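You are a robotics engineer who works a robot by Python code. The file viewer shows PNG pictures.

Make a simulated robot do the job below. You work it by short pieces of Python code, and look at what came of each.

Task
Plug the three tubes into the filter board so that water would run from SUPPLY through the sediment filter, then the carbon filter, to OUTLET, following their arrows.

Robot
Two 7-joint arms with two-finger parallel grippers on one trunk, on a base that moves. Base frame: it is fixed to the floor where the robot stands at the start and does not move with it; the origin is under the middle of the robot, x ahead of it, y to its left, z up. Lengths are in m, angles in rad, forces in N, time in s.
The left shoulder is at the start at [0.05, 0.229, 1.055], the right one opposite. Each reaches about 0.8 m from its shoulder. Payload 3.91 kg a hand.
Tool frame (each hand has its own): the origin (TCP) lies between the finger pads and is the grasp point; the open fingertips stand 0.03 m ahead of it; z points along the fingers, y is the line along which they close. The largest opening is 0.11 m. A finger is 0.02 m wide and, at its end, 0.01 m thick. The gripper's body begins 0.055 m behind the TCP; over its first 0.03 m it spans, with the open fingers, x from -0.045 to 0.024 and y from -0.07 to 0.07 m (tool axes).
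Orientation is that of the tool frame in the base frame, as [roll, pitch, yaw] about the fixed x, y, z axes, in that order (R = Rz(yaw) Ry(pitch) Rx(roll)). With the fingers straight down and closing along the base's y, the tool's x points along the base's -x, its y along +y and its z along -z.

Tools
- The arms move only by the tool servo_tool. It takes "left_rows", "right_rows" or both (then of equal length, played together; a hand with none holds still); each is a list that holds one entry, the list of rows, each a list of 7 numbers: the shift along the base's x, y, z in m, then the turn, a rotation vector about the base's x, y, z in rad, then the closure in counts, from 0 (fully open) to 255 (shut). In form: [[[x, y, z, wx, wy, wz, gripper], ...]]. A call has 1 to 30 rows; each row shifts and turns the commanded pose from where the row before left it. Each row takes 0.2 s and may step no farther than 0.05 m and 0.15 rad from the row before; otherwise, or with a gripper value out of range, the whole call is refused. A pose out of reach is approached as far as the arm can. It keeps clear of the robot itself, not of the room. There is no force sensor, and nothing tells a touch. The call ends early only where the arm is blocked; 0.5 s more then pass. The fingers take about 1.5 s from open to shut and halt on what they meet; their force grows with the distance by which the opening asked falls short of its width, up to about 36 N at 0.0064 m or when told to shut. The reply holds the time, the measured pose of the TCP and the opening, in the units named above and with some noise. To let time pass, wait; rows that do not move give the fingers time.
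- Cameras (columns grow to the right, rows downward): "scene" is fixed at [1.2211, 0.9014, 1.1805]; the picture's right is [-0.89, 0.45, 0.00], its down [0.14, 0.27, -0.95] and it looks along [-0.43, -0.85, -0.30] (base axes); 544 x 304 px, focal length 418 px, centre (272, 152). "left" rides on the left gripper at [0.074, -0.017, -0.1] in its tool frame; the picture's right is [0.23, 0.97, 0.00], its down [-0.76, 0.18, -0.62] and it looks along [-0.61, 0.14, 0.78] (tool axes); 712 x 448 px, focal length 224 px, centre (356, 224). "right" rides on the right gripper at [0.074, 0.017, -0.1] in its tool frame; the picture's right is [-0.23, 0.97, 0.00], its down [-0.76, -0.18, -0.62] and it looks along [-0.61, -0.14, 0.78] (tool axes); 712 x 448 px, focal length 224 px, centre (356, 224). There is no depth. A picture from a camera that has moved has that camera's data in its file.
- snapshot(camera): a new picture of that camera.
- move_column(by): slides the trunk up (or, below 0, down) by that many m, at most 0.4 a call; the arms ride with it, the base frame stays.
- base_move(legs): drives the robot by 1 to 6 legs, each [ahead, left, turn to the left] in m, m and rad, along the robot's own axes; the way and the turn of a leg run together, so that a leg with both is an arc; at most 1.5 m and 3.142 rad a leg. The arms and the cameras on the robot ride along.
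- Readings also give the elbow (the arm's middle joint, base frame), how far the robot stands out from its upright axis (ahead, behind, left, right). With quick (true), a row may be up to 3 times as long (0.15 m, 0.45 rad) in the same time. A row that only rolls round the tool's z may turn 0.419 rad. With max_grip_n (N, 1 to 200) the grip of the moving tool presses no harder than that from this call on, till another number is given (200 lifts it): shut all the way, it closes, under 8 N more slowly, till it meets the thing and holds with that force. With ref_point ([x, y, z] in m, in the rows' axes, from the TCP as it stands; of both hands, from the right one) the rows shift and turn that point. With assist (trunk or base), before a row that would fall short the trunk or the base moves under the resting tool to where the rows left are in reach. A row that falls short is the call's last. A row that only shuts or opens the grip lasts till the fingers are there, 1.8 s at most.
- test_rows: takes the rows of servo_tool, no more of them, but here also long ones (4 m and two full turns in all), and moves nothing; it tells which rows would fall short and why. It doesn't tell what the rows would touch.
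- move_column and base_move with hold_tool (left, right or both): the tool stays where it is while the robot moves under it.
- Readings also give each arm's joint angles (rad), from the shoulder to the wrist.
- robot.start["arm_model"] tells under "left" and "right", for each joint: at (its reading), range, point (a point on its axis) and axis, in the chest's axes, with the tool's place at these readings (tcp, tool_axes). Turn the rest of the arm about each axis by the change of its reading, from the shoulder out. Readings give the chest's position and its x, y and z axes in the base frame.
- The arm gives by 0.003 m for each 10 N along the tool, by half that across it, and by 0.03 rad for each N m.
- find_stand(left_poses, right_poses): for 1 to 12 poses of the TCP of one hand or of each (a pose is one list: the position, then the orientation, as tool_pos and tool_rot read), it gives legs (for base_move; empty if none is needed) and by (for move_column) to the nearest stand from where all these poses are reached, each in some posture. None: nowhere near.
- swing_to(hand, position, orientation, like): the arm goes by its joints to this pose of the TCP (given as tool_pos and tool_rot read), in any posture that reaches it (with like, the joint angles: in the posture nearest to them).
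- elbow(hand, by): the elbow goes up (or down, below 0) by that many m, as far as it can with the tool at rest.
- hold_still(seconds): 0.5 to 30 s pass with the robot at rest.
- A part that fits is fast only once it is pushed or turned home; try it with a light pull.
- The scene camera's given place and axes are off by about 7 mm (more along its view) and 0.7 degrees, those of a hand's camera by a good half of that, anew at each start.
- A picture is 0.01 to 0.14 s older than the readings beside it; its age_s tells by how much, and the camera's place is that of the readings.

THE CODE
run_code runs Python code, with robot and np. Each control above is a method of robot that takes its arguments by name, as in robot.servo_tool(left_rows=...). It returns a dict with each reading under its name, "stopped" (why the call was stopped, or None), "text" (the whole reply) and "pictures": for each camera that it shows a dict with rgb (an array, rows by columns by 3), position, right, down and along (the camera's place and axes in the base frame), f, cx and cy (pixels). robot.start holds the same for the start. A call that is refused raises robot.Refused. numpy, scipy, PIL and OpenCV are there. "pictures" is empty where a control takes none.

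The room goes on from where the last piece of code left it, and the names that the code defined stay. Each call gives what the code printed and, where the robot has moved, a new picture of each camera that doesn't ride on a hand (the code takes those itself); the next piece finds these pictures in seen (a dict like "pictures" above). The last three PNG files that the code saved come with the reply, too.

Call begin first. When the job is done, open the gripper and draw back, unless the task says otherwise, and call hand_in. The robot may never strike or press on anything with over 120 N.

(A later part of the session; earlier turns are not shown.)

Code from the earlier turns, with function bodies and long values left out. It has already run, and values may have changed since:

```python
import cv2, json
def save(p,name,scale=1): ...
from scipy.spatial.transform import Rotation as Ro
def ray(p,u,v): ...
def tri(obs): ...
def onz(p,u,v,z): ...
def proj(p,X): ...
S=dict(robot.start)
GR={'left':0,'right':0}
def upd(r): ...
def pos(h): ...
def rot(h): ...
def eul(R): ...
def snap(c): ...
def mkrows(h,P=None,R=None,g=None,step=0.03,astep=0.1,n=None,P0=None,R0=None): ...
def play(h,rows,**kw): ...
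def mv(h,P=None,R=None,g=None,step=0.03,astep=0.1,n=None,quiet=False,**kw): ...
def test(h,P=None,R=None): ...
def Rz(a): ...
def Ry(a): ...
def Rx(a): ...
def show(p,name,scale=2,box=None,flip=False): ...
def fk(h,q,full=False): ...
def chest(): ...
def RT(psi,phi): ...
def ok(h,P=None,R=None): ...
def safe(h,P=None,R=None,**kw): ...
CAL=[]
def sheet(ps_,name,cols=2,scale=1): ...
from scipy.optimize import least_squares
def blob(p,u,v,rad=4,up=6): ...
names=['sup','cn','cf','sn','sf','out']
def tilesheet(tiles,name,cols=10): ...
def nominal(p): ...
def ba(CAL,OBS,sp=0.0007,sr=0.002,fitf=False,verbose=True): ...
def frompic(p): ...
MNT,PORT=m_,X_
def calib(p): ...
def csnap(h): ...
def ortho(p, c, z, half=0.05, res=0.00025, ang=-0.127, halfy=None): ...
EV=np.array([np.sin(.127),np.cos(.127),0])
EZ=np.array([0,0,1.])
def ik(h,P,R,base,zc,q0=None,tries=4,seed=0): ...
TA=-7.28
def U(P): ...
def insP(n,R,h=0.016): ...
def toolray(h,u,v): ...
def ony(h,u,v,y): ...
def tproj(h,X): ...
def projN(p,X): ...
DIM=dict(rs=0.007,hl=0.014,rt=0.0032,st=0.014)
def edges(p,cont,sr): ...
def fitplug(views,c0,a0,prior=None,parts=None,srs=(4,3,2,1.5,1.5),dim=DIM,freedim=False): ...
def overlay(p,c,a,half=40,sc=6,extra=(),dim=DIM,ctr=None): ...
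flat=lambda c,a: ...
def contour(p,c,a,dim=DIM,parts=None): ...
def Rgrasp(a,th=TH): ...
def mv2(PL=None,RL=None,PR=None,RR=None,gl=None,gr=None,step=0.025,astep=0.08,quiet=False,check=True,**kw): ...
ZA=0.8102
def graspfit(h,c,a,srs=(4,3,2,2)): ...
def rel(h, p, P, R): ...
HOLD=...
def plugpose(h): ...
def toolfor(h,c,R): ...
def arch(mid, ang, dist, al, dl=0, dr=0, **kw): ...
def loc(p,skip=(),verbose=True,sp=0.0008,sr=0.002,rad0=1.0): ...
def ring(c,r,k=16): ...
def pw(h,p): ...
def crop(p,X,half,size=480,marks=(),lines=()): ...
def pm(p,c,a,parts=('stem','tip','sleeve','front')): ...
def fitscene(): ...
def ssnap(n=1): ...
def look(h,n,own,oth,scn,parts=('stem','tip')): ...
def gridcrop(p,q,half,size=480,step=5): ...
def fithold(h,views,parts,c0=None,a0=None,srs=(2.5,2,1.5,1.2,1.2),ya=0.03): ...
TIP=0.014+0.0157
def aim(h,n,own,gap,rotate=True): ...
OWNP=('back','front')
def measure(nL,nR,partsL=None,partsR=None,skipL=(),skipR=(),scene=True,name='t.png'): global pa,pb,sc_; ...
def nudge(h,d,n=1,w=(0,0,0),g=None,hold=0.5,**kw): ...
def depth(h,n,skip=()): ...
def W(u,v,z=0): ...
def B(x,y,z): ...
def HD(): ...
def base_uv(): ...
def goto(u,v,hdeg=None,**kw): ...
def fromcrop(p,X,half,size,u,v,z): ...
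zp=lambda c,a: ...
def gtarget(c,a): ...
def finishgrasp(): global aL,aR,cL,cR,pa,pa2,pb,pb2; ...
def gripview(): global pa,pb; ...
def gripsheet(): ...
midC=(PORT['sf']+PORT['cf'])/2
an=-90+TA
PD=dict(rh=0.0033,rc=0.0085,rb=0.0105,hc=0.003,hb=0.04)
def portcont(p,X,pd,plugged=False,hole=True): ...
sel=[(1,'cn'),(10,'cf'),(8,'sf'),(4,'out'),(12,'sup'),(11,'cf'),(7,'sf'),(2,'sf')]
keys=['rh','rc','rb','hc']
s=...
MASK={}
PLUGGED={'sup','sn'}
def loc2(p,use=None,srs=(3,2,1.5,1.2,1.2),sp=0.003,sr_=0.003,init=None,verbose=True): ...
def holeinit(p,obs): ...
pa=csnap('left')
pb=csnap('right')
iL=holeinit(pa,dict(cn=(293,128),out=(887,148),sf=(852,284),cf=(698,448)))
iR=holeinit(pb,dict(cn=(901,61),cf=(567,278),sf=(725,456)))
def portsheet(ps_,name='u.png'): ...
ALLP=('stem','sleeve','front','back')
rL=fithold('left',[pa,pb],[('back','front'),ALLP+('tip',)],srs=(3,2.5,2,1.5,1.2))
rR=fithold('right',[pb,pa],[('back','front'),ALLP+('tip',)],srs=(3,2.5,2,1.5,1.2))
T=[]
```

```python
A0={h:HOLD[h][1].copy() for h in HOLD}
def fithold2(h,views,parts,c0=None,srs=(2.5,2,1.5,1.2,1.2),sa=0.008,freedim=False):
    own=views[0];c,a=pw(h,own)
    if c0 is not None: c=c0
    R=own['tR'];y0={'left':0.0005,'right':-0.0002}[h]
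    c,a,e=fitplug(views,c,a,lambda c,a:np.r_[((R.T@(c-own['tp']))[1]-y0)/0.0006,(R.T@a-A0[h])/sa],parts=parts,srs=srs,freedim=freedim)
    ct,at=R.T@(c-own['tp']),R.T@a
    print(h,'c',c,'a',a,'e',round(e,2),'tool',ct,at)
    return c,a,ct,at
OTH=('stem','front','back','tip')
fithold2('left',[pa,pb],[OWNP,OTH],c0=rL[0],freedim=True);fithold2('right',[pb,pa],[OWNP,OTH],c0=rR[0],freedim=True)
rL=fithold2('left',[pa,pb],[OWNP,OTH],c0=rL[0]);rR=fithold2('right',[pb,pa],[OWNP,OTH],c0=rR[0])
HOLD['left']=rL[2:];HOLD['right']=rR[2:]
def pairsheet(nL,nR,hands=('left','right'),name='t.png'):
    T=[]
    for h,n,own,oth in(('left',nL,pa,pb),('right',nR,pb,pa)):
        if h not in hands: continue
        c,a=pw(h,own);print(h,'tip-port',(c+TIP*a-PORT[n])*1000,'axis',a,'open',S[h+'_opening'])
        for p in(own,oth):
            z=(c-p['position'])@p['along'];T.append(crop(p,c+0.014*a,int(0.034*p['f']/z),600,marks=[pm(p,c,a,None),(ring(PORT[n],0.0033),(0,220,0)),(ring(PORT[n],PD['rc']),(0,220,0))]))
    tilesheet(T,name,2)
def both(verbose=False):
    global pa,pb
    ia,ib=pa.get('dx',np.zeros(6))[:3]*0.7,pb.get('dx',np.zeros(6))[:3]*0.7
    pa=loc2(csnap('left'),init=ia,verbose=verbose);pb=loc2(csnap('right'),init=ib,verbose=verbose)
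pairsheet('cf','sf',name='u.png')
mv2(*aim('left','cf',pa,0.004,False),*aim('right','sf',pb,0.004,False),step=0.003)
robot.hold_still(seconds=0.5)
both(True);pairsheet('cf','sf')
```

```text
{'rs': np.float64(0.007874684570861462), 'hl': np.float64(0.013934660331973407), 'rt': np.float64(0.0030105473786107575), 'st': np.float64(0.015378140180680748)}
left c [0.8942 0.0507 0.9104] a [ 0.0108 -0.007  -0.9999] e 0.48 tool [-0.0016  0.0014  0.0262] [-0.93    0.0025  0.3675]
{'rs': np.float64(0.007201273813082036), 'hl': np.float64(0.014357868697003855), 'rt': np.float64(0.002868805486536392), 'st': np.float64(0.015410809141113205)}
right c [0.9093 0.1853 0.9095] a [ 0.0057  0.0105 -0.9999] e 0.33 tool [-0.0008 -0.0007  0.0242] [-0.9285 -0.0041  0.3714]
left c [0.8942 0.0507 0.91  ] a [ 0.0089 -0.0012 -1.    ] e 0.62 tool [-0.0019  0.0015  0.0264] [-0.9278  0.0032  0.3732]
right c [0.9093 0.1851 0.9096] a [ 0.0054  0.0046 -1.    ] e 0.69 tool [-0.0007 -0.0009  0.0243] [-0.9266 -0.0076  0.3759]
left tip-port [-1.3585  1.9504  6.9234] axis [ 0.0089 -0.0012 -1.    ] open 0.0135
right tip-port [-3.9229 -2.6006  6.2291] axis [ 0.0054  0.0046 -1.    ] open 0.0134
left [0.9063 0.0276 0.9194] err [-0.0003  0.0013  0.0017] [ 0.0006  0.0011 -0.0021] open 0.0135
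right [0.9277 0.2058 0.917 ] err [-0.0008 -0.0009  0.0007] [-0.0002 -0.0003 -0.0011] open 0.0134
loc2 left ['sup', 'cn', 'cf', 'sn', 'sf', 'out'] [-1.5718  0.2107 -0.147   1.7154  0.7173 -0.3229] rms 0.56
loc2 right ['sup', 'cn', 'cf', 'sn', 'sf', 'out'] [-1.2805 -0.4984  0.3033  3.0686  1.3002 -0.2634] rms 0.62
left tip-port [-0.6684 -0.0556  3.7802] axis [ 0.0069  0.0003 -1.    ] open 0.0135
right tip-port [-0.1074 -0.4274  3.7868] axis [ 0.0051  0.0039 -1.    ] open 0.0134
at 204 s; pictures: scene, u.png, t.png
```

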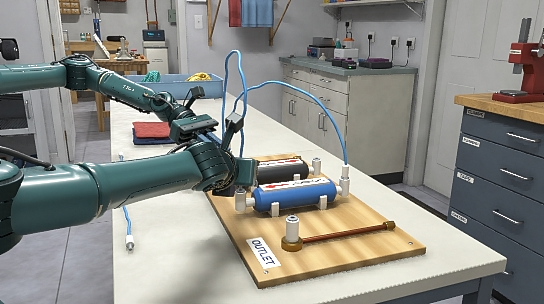

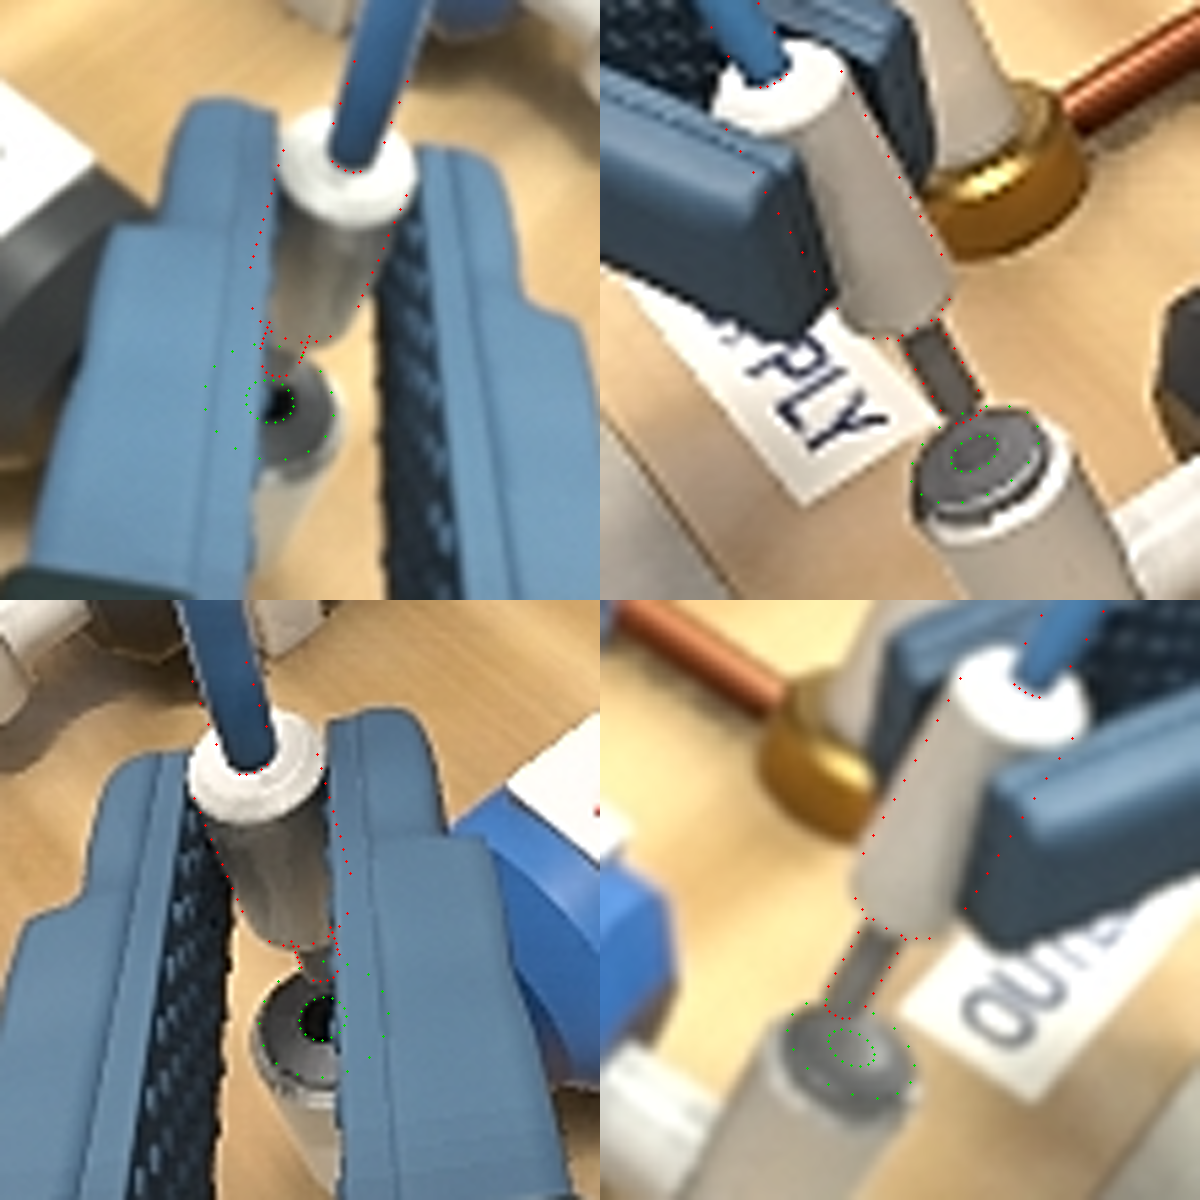

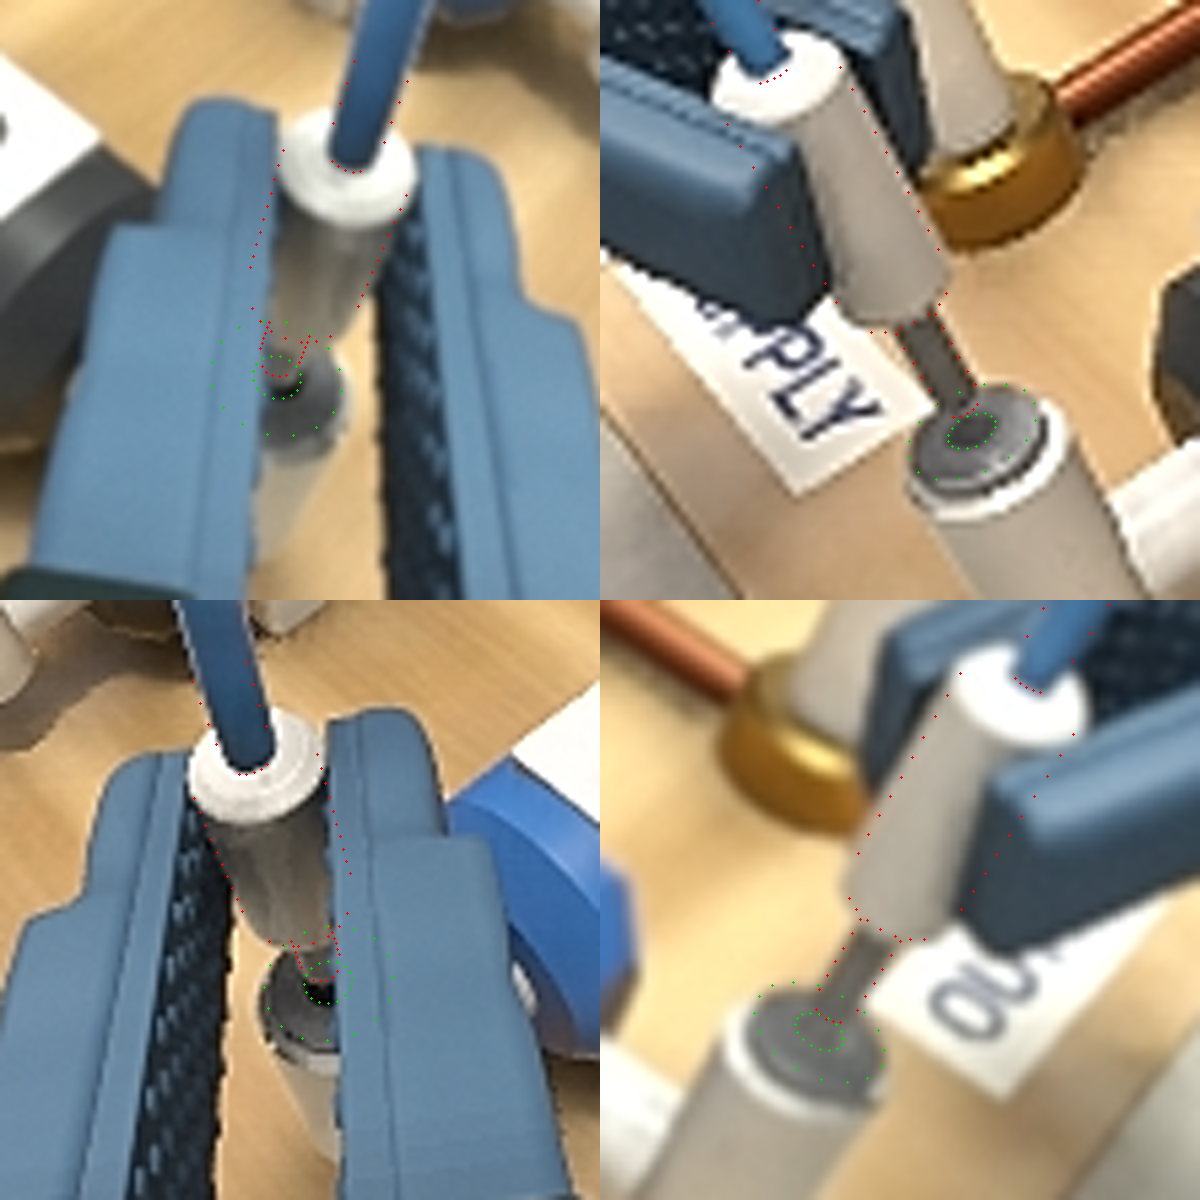

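```python
rL=fithold2('left',[pa,pb],[OWNP,('stem','front','back')]);rR=fithold2('right',[pb,pa],[OWNP,('stem','front','back')])
HOLD['left']=((HOLD['left'][0]+rL[2])/2,rL[3]);HOLD['right']=((HOLD['right'][0]+rR[2])/2,rR[3])
mv2(*aim('left','cf',pa,0.002,False),*aim('right','sf',pb,0.002,False),step=0.003,quiet=True)
def nudge2(dl,dr,n=3,hold=0.5):
    row=lambda d,h:[[*map(float,np.array(d)/n),0,0,0,GR[h]]]*n
    r=upd(robot.servo_tool(left_rows=[row(dl,'left')],right_rows=[row(dr,'right')]))
    if r['stopped']: print('STOPPED',r['stopped'])
    if hold: upd(robot.hold_still(seconds=hold))
nudge2([0,0,-0.0055],[0,0,-0.0055],4)
both(True);pairsheet('cf','sf')
```

```text
left c [0.895  0.0484 0.9073] a [ 0.0039  0.0029 -1.    ] e 0.54 tool [-0.0016  0.0013  0.026 ] [-0.9264  0.0015  0.3765]
right c [0.9131 0.1868 0.9068] a [ 0.0042  0.0013 -1.    ] e 0.59 tool [-0.0008 -0.0011  0.0247] [-0.9257 -0.0085  0.3783]
loc2 left ['sup', 'cn', 'cf', 'sn', 'sf', 'out'] [-1.6037  0.3876  0.2486  2.5391  0.4066 -1.1013] rms 0.53
loc2 right ['sup', 'cn', 'cf', 'sn', 'sf', 'out'] [-1.7839 -1.2917  0.5868  3.3374  0.8436  0.492 ] rms 0.7
left tip-port [-0.0981  0.9791 -3.3434] axis [ 0.0034  0.0043 -1.    ] open 0.0135
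right tip-port [ 0.2189 -0.5631 -3.7039] axis [ 0.0038 -0.005  -1.    ] open 0.0134
at 207 s; pictures: scene, t.png
```

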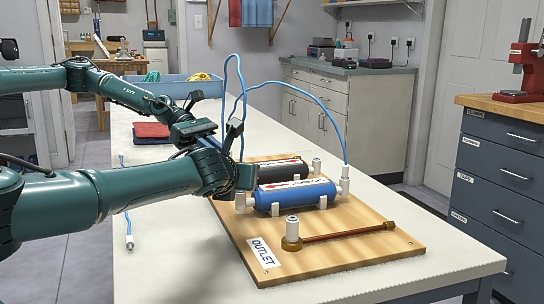

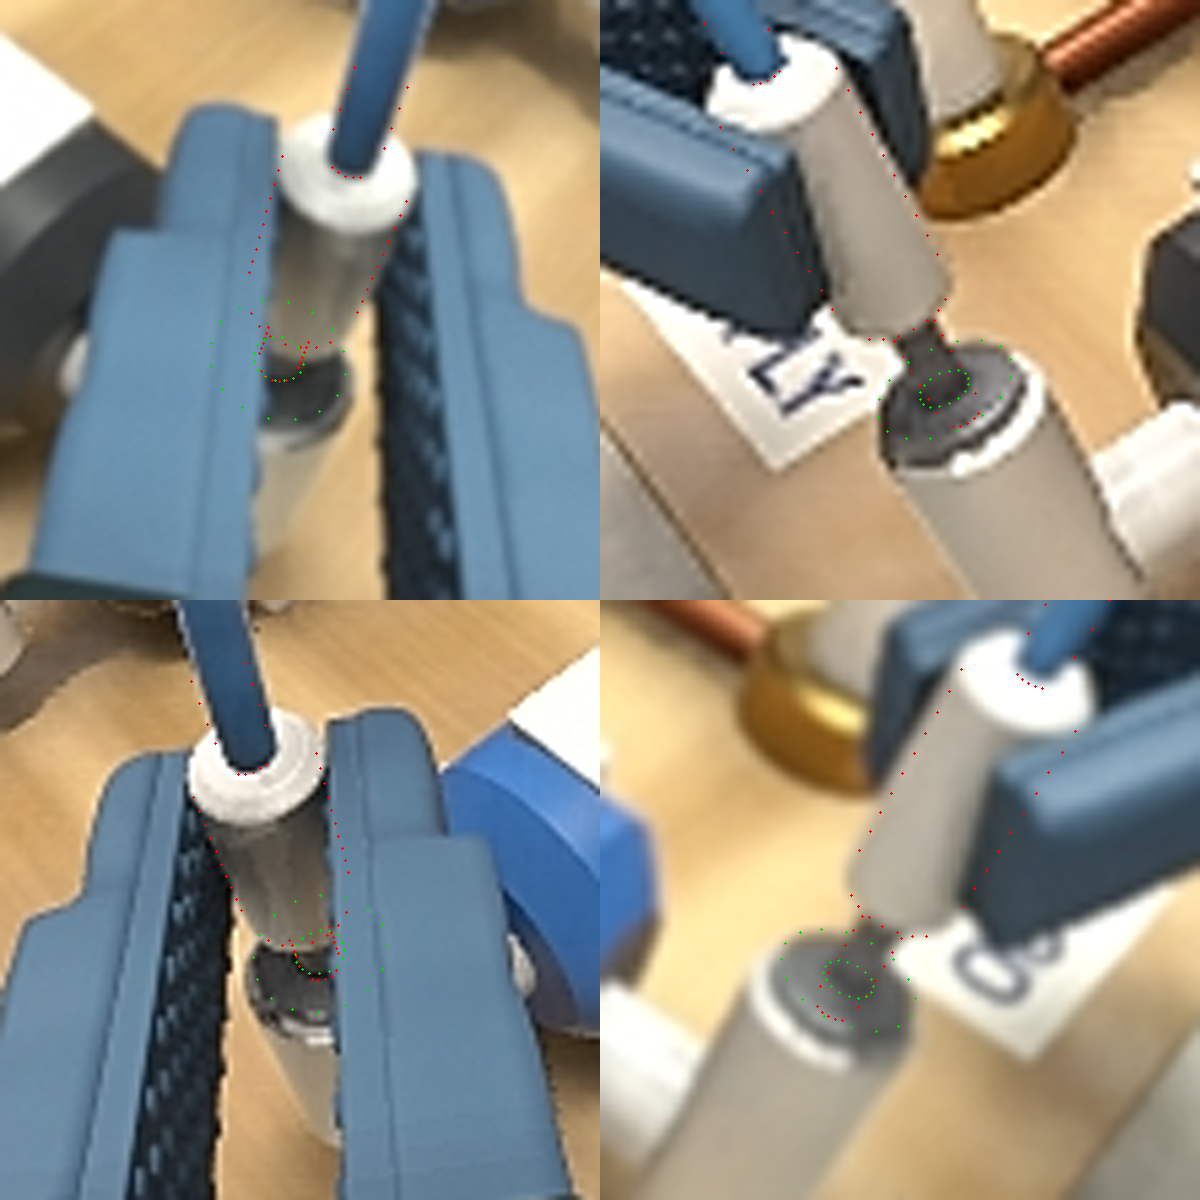

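```python
PLUGGED|={'cf','sf'}
nudge2([0,-0.0003,-0.008],[0,0.0002,-0.008],5)
both(True);pairsheet('cf','sf')
```

```text
loc2 left ['sup', 'cn', 'cf', 'sn', 'sf', 'out'] [-0.4845  0.0717  1.0385  2.2025 -0.5003 -0.4727] rms 0.55
loc2 right ['sup', 'cn', 'cf', 'sn', 'sf', 'out'] [-1.6354 -1.6413  0.77    3.0529  2.464  -0.4182] rms 0.65
left tip-port [ 0.0086  0.949  -8.4244] axis [-0.0019  0.0091 -1.    ] open 0.0135
right tip-port [ 0.5217 -0.5987 -9.2494] axis [-0.0017 -0.0072 -1.    ] open 0.0134
at 209 s; pictures: scene, t.png
```

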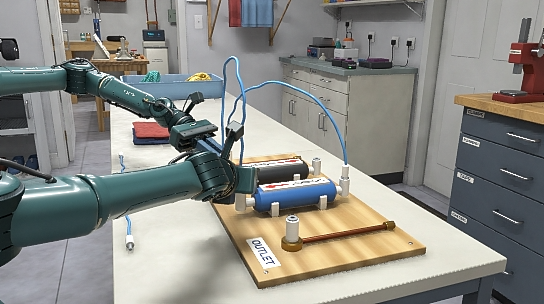

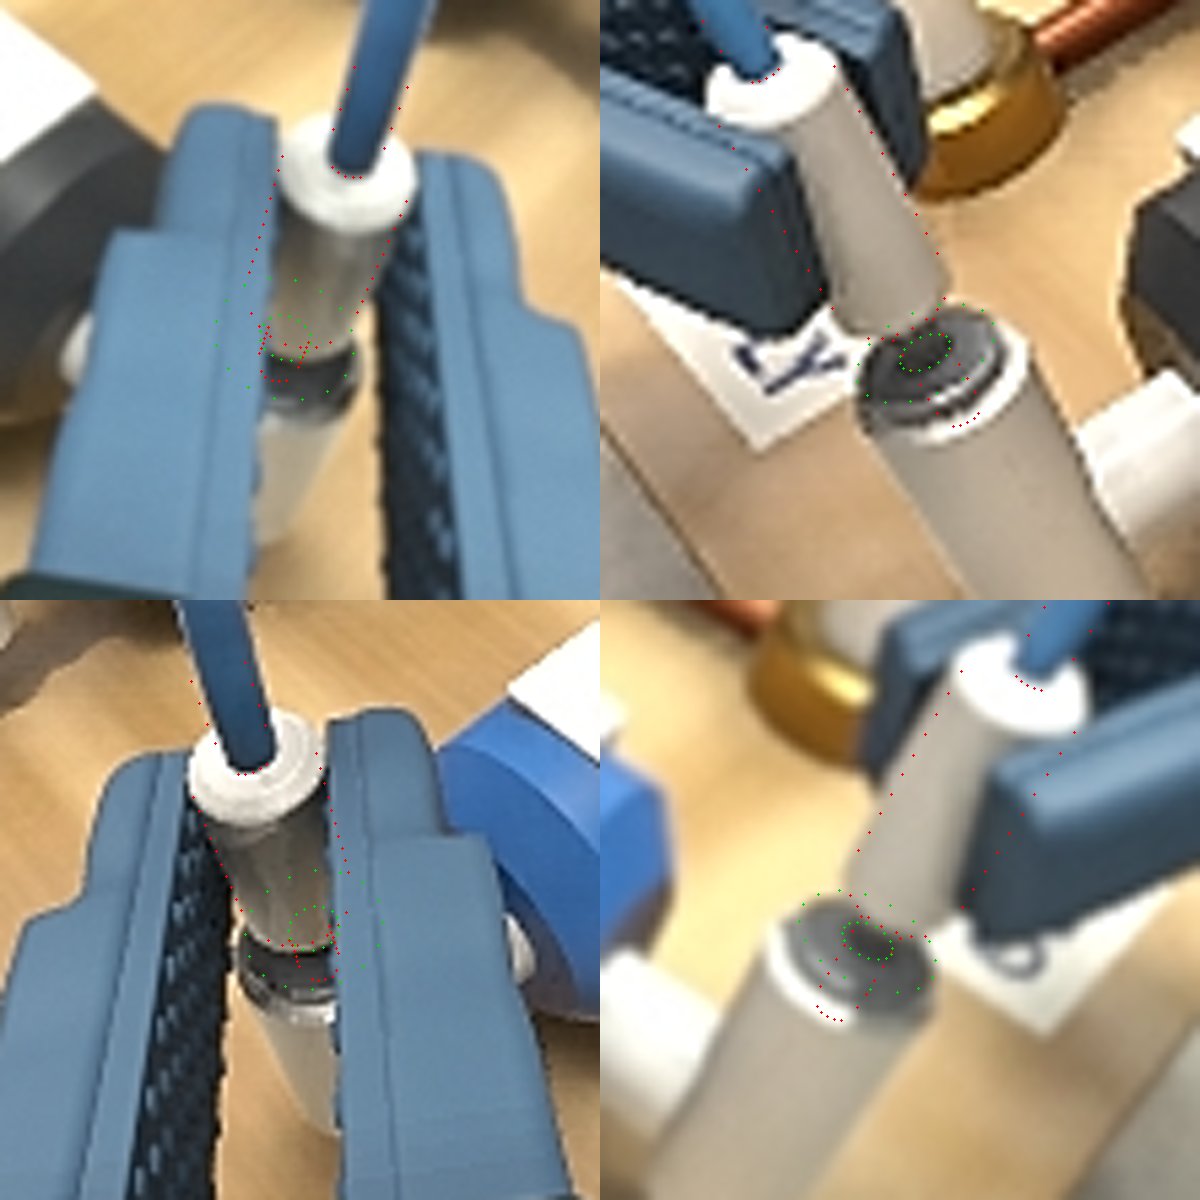

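```python
def depth2(h,n):
    global pa,pb
    old=pa if h=='left' else pb
    p=loc2(csnap(h),init=old['dx'][:3]*0.7,verbose=False)
    if h=='left': pa=p
    else: pb=p
    c,a=pw(h,p);d=(c+TIP*a-PORT[n])*1000;print(h,n,'tip',d,'axis',a,'open',S[h+'_opening']);return d
for h,n in(('left','cf'),('right','sf')):
    for dz in(-0.007,-0.005,-0.003):
        nudge(h,[0,0,dz],4);depth2(h,n)
    nudge(h,[0,0,0.008],3);depth2(h,n)
both(True);pairsheet('cf','sf')
```

```text
left cf tip [  0.1261   1.137  -11.1821] axis [-0.0057  0.0151 -0.9999] open 0.0135
left cf tip [  0.0912   0.9023 -16.1734] axis [-0.006   0.0167 -0.9998] open 0.0135
left cf tip [  0.0597   1.022  -16.0932] axis [-0.0082  0.0209 -0.9997] open 0.0135
left cf tip [  0.104    0.949  -16.0911] axis [-0.0021  0.0115 -0.9999] open 0.0135
right sf tip [  0.6059  -0.5386 -11.5277] axis [-0.0117 -0.0121 -0.9999] open 0.0134
right sf tip [  0.4946  -0.5828 -16.1799] axis [-0.0095 -0.0122 -0.9999] open 0.0134
right sf tip [  0.4857  -0.6754 -16.2434] axis [-0.013  -0.0149 -0.9998] open 0.0134
right sf tip [  0.5264  -0.4755 -16.1814] axis [-0.0058 -0.0082 -0.9999] open 0.0134
loc2 left ['sup', 'cn', 'cf', 'sn', 'sf', 'out'] [-1.4038  0.6697 -0.4969  3.0152 -0.0169  1.2851] rms 0.63
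loc2 right ['sup', 'cn', 'cf', 'sn', 'sf'] [-1.1907 -0.312   0.2526  2.1194  4.2949 -0.4252] rms 0.62
left tip-port [  0.0417   0.9259 -15.9591] axis [-0.0009  0.0104 -0.9999] open 0.0135
right tip-port [  0.5263  -0.4684 -16.2101] axis [-0.0059 -0.0083 -0.9999] open 0.0134
at 220 s; pictures: scene, t.png
```

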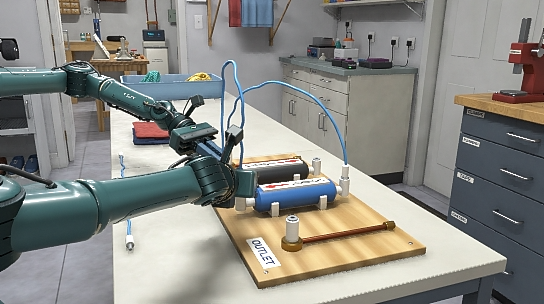

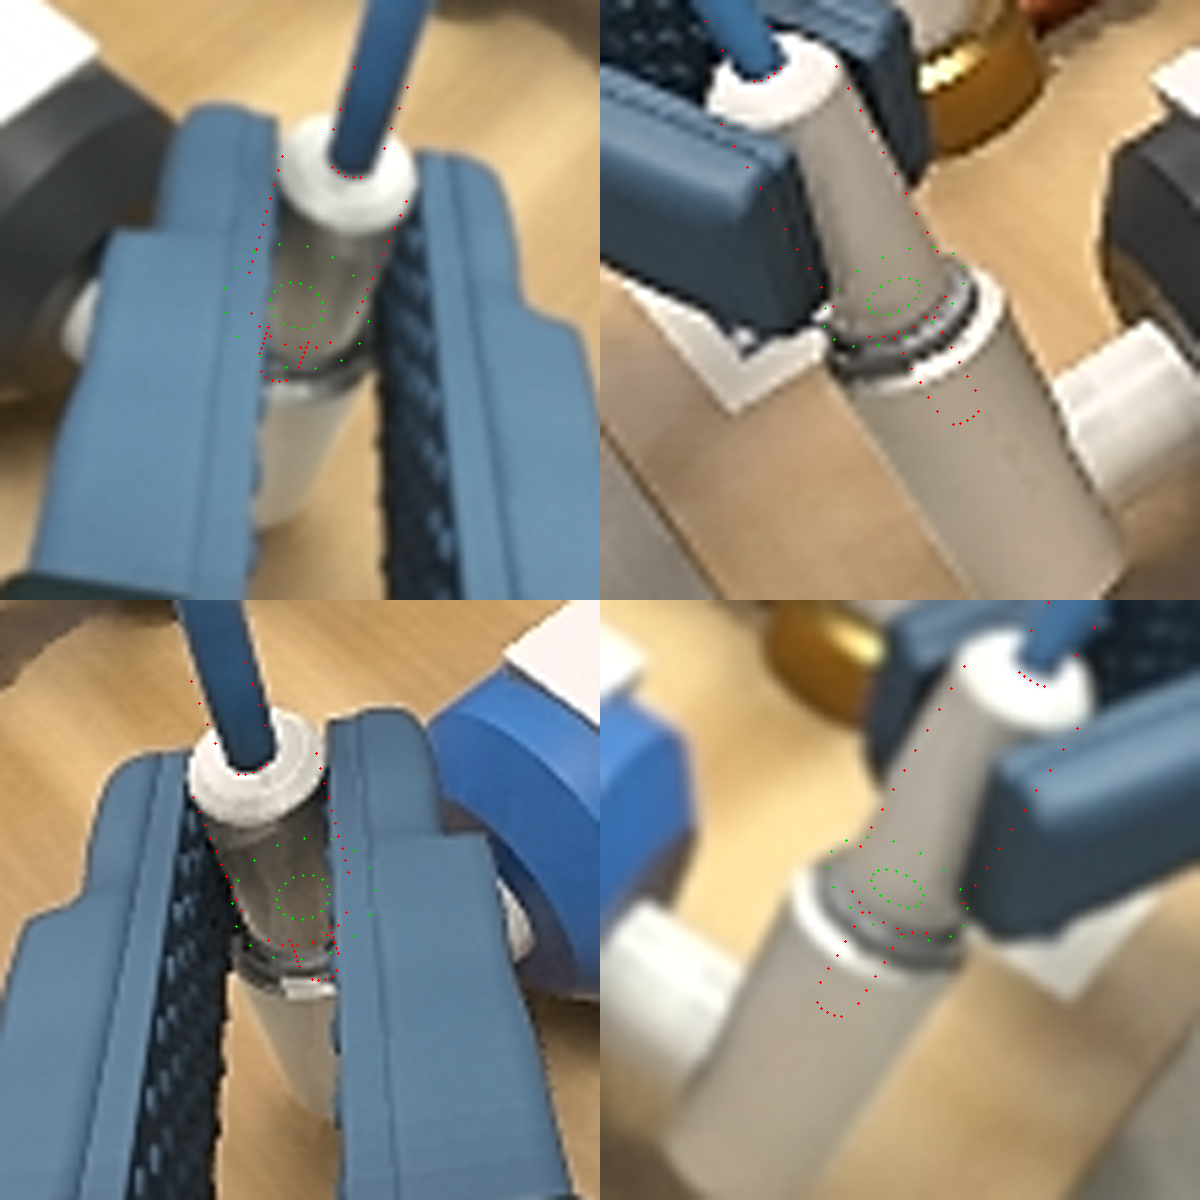

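```python
nudge2([0,0,0.0065],[0,0,0.0065],4)
d1=depth2('left','cf');d2=depth2('right','sf')
nudge2([0,0,-0.004],[0,0,-0.004],3)
if d1[2]<-15.3 and d2[2]<-15.3:
    z=[0]*6
    upd(robot.servo_tool(left_rows=[[z+[180]]],right_rows=[[z+[180]]]));GR.update(left=180,right=180)
    upd(robot.hold_still(seconds=0.5));print(S['left_opening'],S['right_opening'])
    mv2(pos('left')-0.05*rot('left')[:,2],None,pos('right')-0.05*rot('right')[:,2],None,step=0.01)
    robot.hold_still(seconds=0.5)
    pa=csnap('left');pb=csnap('right');sc_=ssnap()
    tilesheet([crop(pa,PORT['cf']+0.01*EZ,45,700),crop(pb,PORT['sf']+0.01*EZ,45,700)],'t.png',2)
    show(sc_,'s.png',4,(100,0,450,260))
    print(S['left_joint angles'],S['right_joint angles'])
```

```text
left cf tip [  0.2697   0.8815 -16.0642] axis [ 0.006   0.0066 -1.    ] open 0.0135
right sf tip [  0.5672  -0.4397 -15.9834] axis [ 0.0059 -0.0013 -1.    ] open 0.0134
0.0325 0.0326
left [ 0.9268 -0.0152  0.9159] err [ 0.0003 -0.0006 -0.0022] None open 0.0325
right [0.9591 0.2433 0.9171] err [ 0.0001 -0.0003  0.0011] None open 0.0326
[1.587, 0.819, -1.806, 1.646, -0.775, 0.232, -0.852] [1.445, 0.974, -1.602, 1.581, -0.686, 0.466, -1.068]
at 227 s; pictures: scene, t.png, s.png
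```

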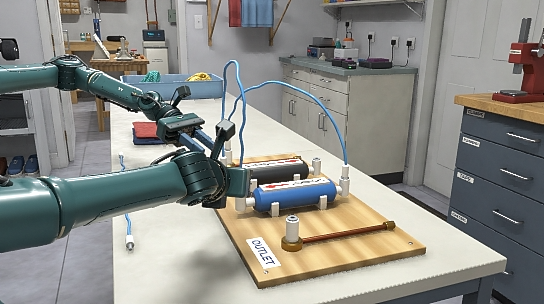

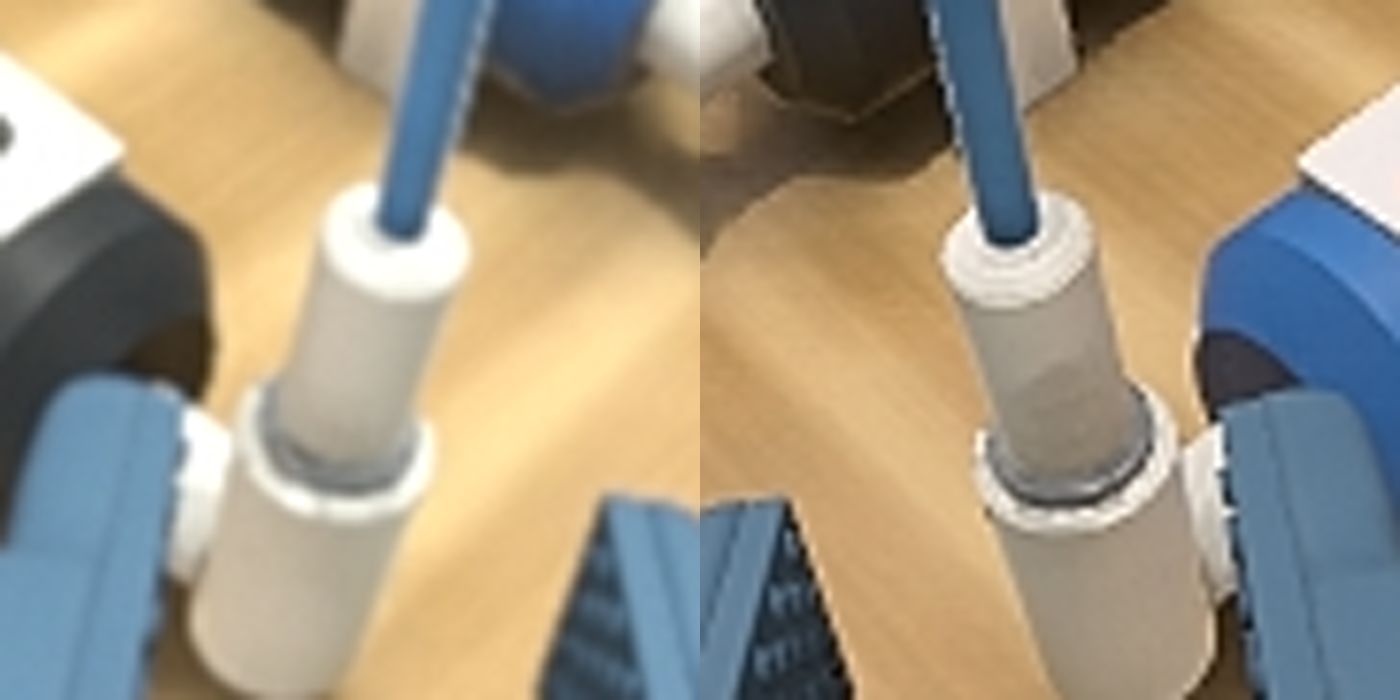

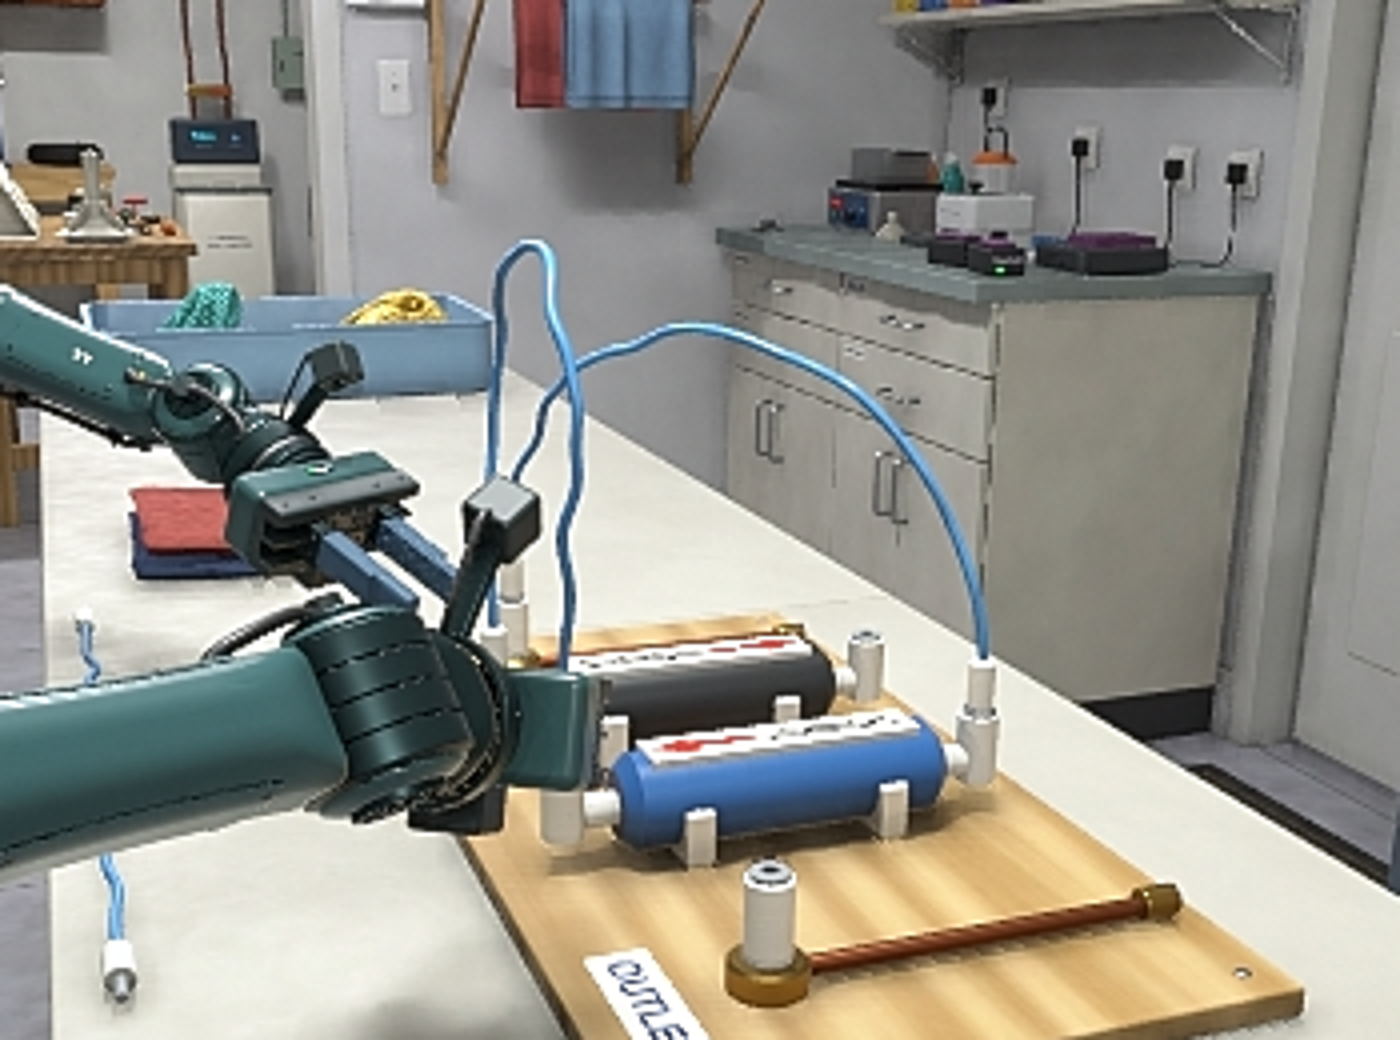

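```python
okk=mv2(W(0.53,0.08,0.94),RT(90+TA+22,30),W(0.53,0.385,0.94),RT(-90+TA-22,30),quiet=True) and \
    mv2(W(0.63,0.0,0.95),RT(90+TA+5,60),W(0.63,0.42,0.95),RT(-90+TA-5,60),quiet=True) and \
    mv2(W(0.64,-0.08,0.93),RT(90+TA,100),W(0.64,0.45,0.93),RT(-90+TA,100),quiet=True)
print(S['left_joint angles'],S['right_joint angles'])
if okk:
    goto(1.035,0.06)
    cL=W(0.632,-0.229,ZA);aL=-EV.copy();cR=W(0.629,0.327,ZA);aR=EV.copy()
    mv2(cL+0.02*aL+0.065*EZ,Rgrasp(aL),cR+0.02*aR+0.065*EZ,Rgrasp(aR),gl=180,gr=180)
    robot.hold_still(seconds=0.5)
    print(S['left_joint angles'],S['right_joint angles'])
    pa=csnap('left');pb=csnap('right')
    tilesheet([crop(pa,cL,90,700,marks=[pm(pa,cL,aL,None)]),crop(pb,cR,90,700,marks=[pm(pb,cR,aR,None)])],'t.png',2)
```

```text
[2.264, 0.929, -2.194, 2.037, -1.332, 1.515, -0.609] [1.948, 0.956, -1.81, 2.021, -1.436, 1.696, -0.548]
base (array([1.0394, 0.0579]), np.float64(179.62570477535164)) None [0.458, 0.295, 0.539, 0.537]
left [ 1.0582 -0.3876  0.8748] err [-0.001  -0.0013 -0.0004] [-0.008   0.0005  0.005 ] open 0.0325
right [1.1314 0.2056 0.8759] err [-0.0003  0.0003  0.0007] [ 0.0052  0.0018 -0.0028] open 0.0326
[2.07, 0.942, -2.194, 2.035, -1.606, 1.581, -0.559] [1.862, 0.901, -1.934, 2.009, -1.648, 1.71, -0.513]
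at 236 s; pictures: scene, t.png
```

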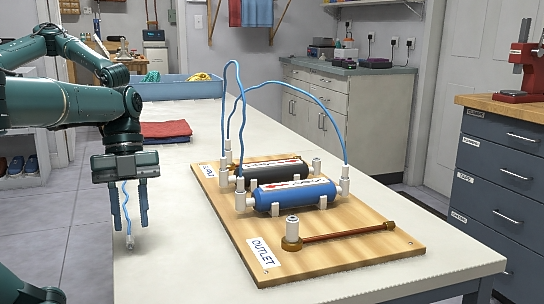

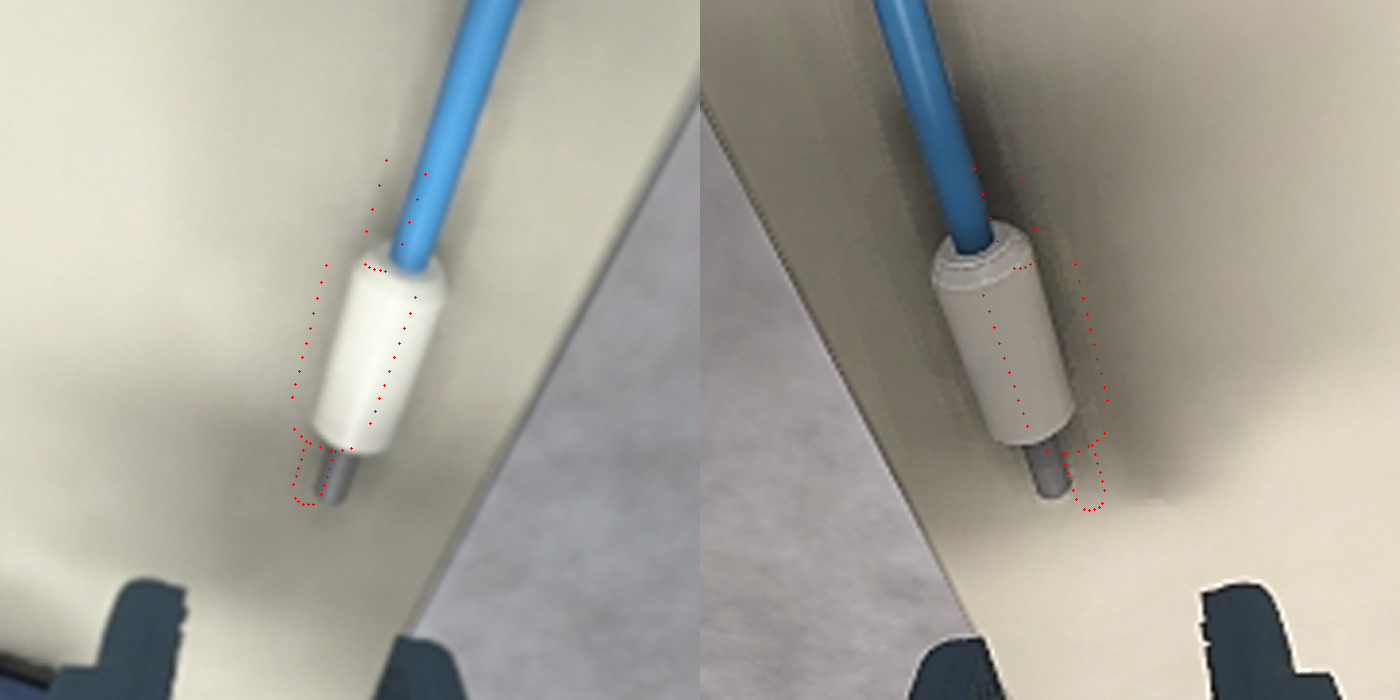

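```python
ZA=0.808
DIM.update(rs=0.007,rt=0.0029,st=0.0155)
cL=fromcrop(pa,cL,90,700,380,352,ZA);cR=fromcrop(pb,cR,90,700,305,338,ZA)
cL,aL,e=fitplug([pa],cL,aL,zp,srs=(4,3,2,2));print(cL,aL,e)
cR,aR,e=fitplug([pb],cR,aR,zp,srs=(4,3,2,2));print(cR,aR,e)
T=[overlay(pa,cL,aL,70,5),overlay(pb,cR,aR,70,5)]
def gtarget(c,a): return c-0.0102*a+0.022*EZ,Rgrasp(a)
PL,RL=gtarget(cL,aL);PR,RR=gtarget(cR,aR)
mv2(PL+0.010*EZ,RL,PR+0.010*EZ,RR,step=0.01)
robot.hold_still(seconds=0.5)
pa,cL,aL=graspfit('left',cL,aL);pb,cR,aR=graspfit('right',cR,aR)
tilesheet(T+[overlay(pa,cL,aL,70,5),overlay(pb,cR,aR,70,5)],'t.png',2)
```

```text
[ 1.0661 -0.3683  0.808 ] [-0.125  -0.9922 -0.0017] 0.6198804528784575
[1.1351 0.1825 0.808 ] [0.1322 0.9912 0.0009] 0.9054554260592121
left [ 1.0686 -0.3577  0.8382] err [ 0.0012  0.0005 -0.0018] [ 0.0007 -0.0025 -0.0045] open 0.0325
right [1.1324 0.173  0.838 ] err [-0.0014  0.0006 -0.002 ] [-0.0043  0.0058 -0.0013] open 0.0326
left [ 1.0656 -0.3668  0.808 ] [-0.131  -0.9914  0.0017] 0.82 in tool [ 0.0041 -0.0009  0.0317] [-0.9275 -0.0112  0.3736]
right [1.1335 0.1825 0.808 ] [0.1276 0.9918 0.0026] 0.86 in tool [0.0018 0.0002 0.0317] [-0.9266  0.0041  0.376 ]
at 238 s; pictures: scene, t.png
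```

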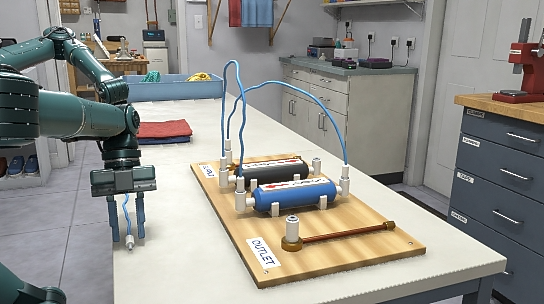

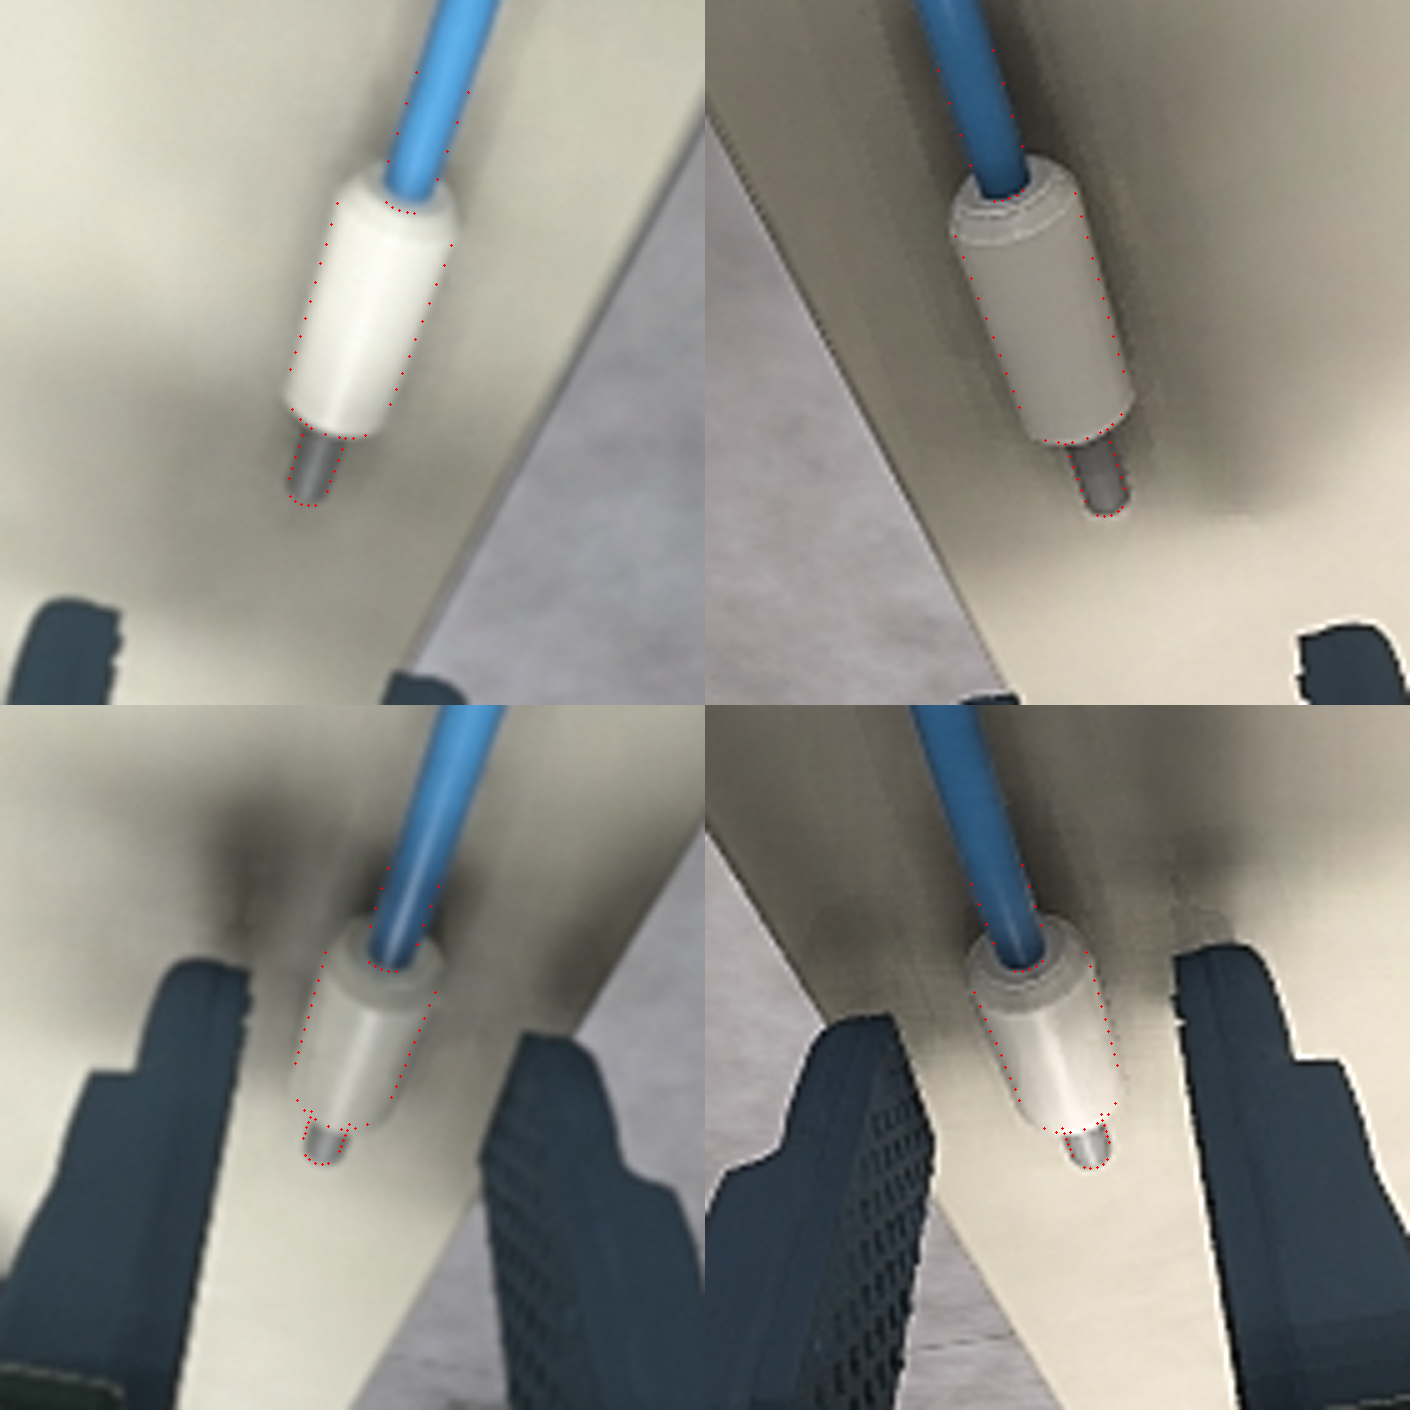

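```python
finishgrasp();print(HOLD)
```

```text
left [ 1.0682 -0.3548  0.8314] err [0.0002 0.0007 0.0022] [ 0.0063  0.0046 -0.0032] open 0.0323
right [1.1341 0.1735 0.8326] err [0.0017 0.0004 0.0026] [-0.0002 -0.0083  0.0048] open 0.0326
left [ 1.0663 -0.3679  0.808 ] [-0.1174 -0.9931  0.0016] 0.81 in tool [-0.0022  0.0006  0.0268] [-0.9255  0.011   0.3785]
right [1.1353 0.1858 0.808 ] [ 0.1247  0.9922 -0.0017] 0.95 in tool [-0.0029 -0.0003  0.0272] [-0.9267  0.0066  0.3757]
0.0135 0.0132 [ 1.0679 -0.3548  0.8304] [1.1342 0.1736 0.8326]
{'left': (array([-0.0022,  0.0003,  0.0268]), array([-0.9256,  0.    ,  0.3785])), 'right': (array([-0.0029, -0.0003,  0.0272]), array([-0.9268,  0.    ,  0.3757]))}
at 242 s; pictures: scene, t.png
```

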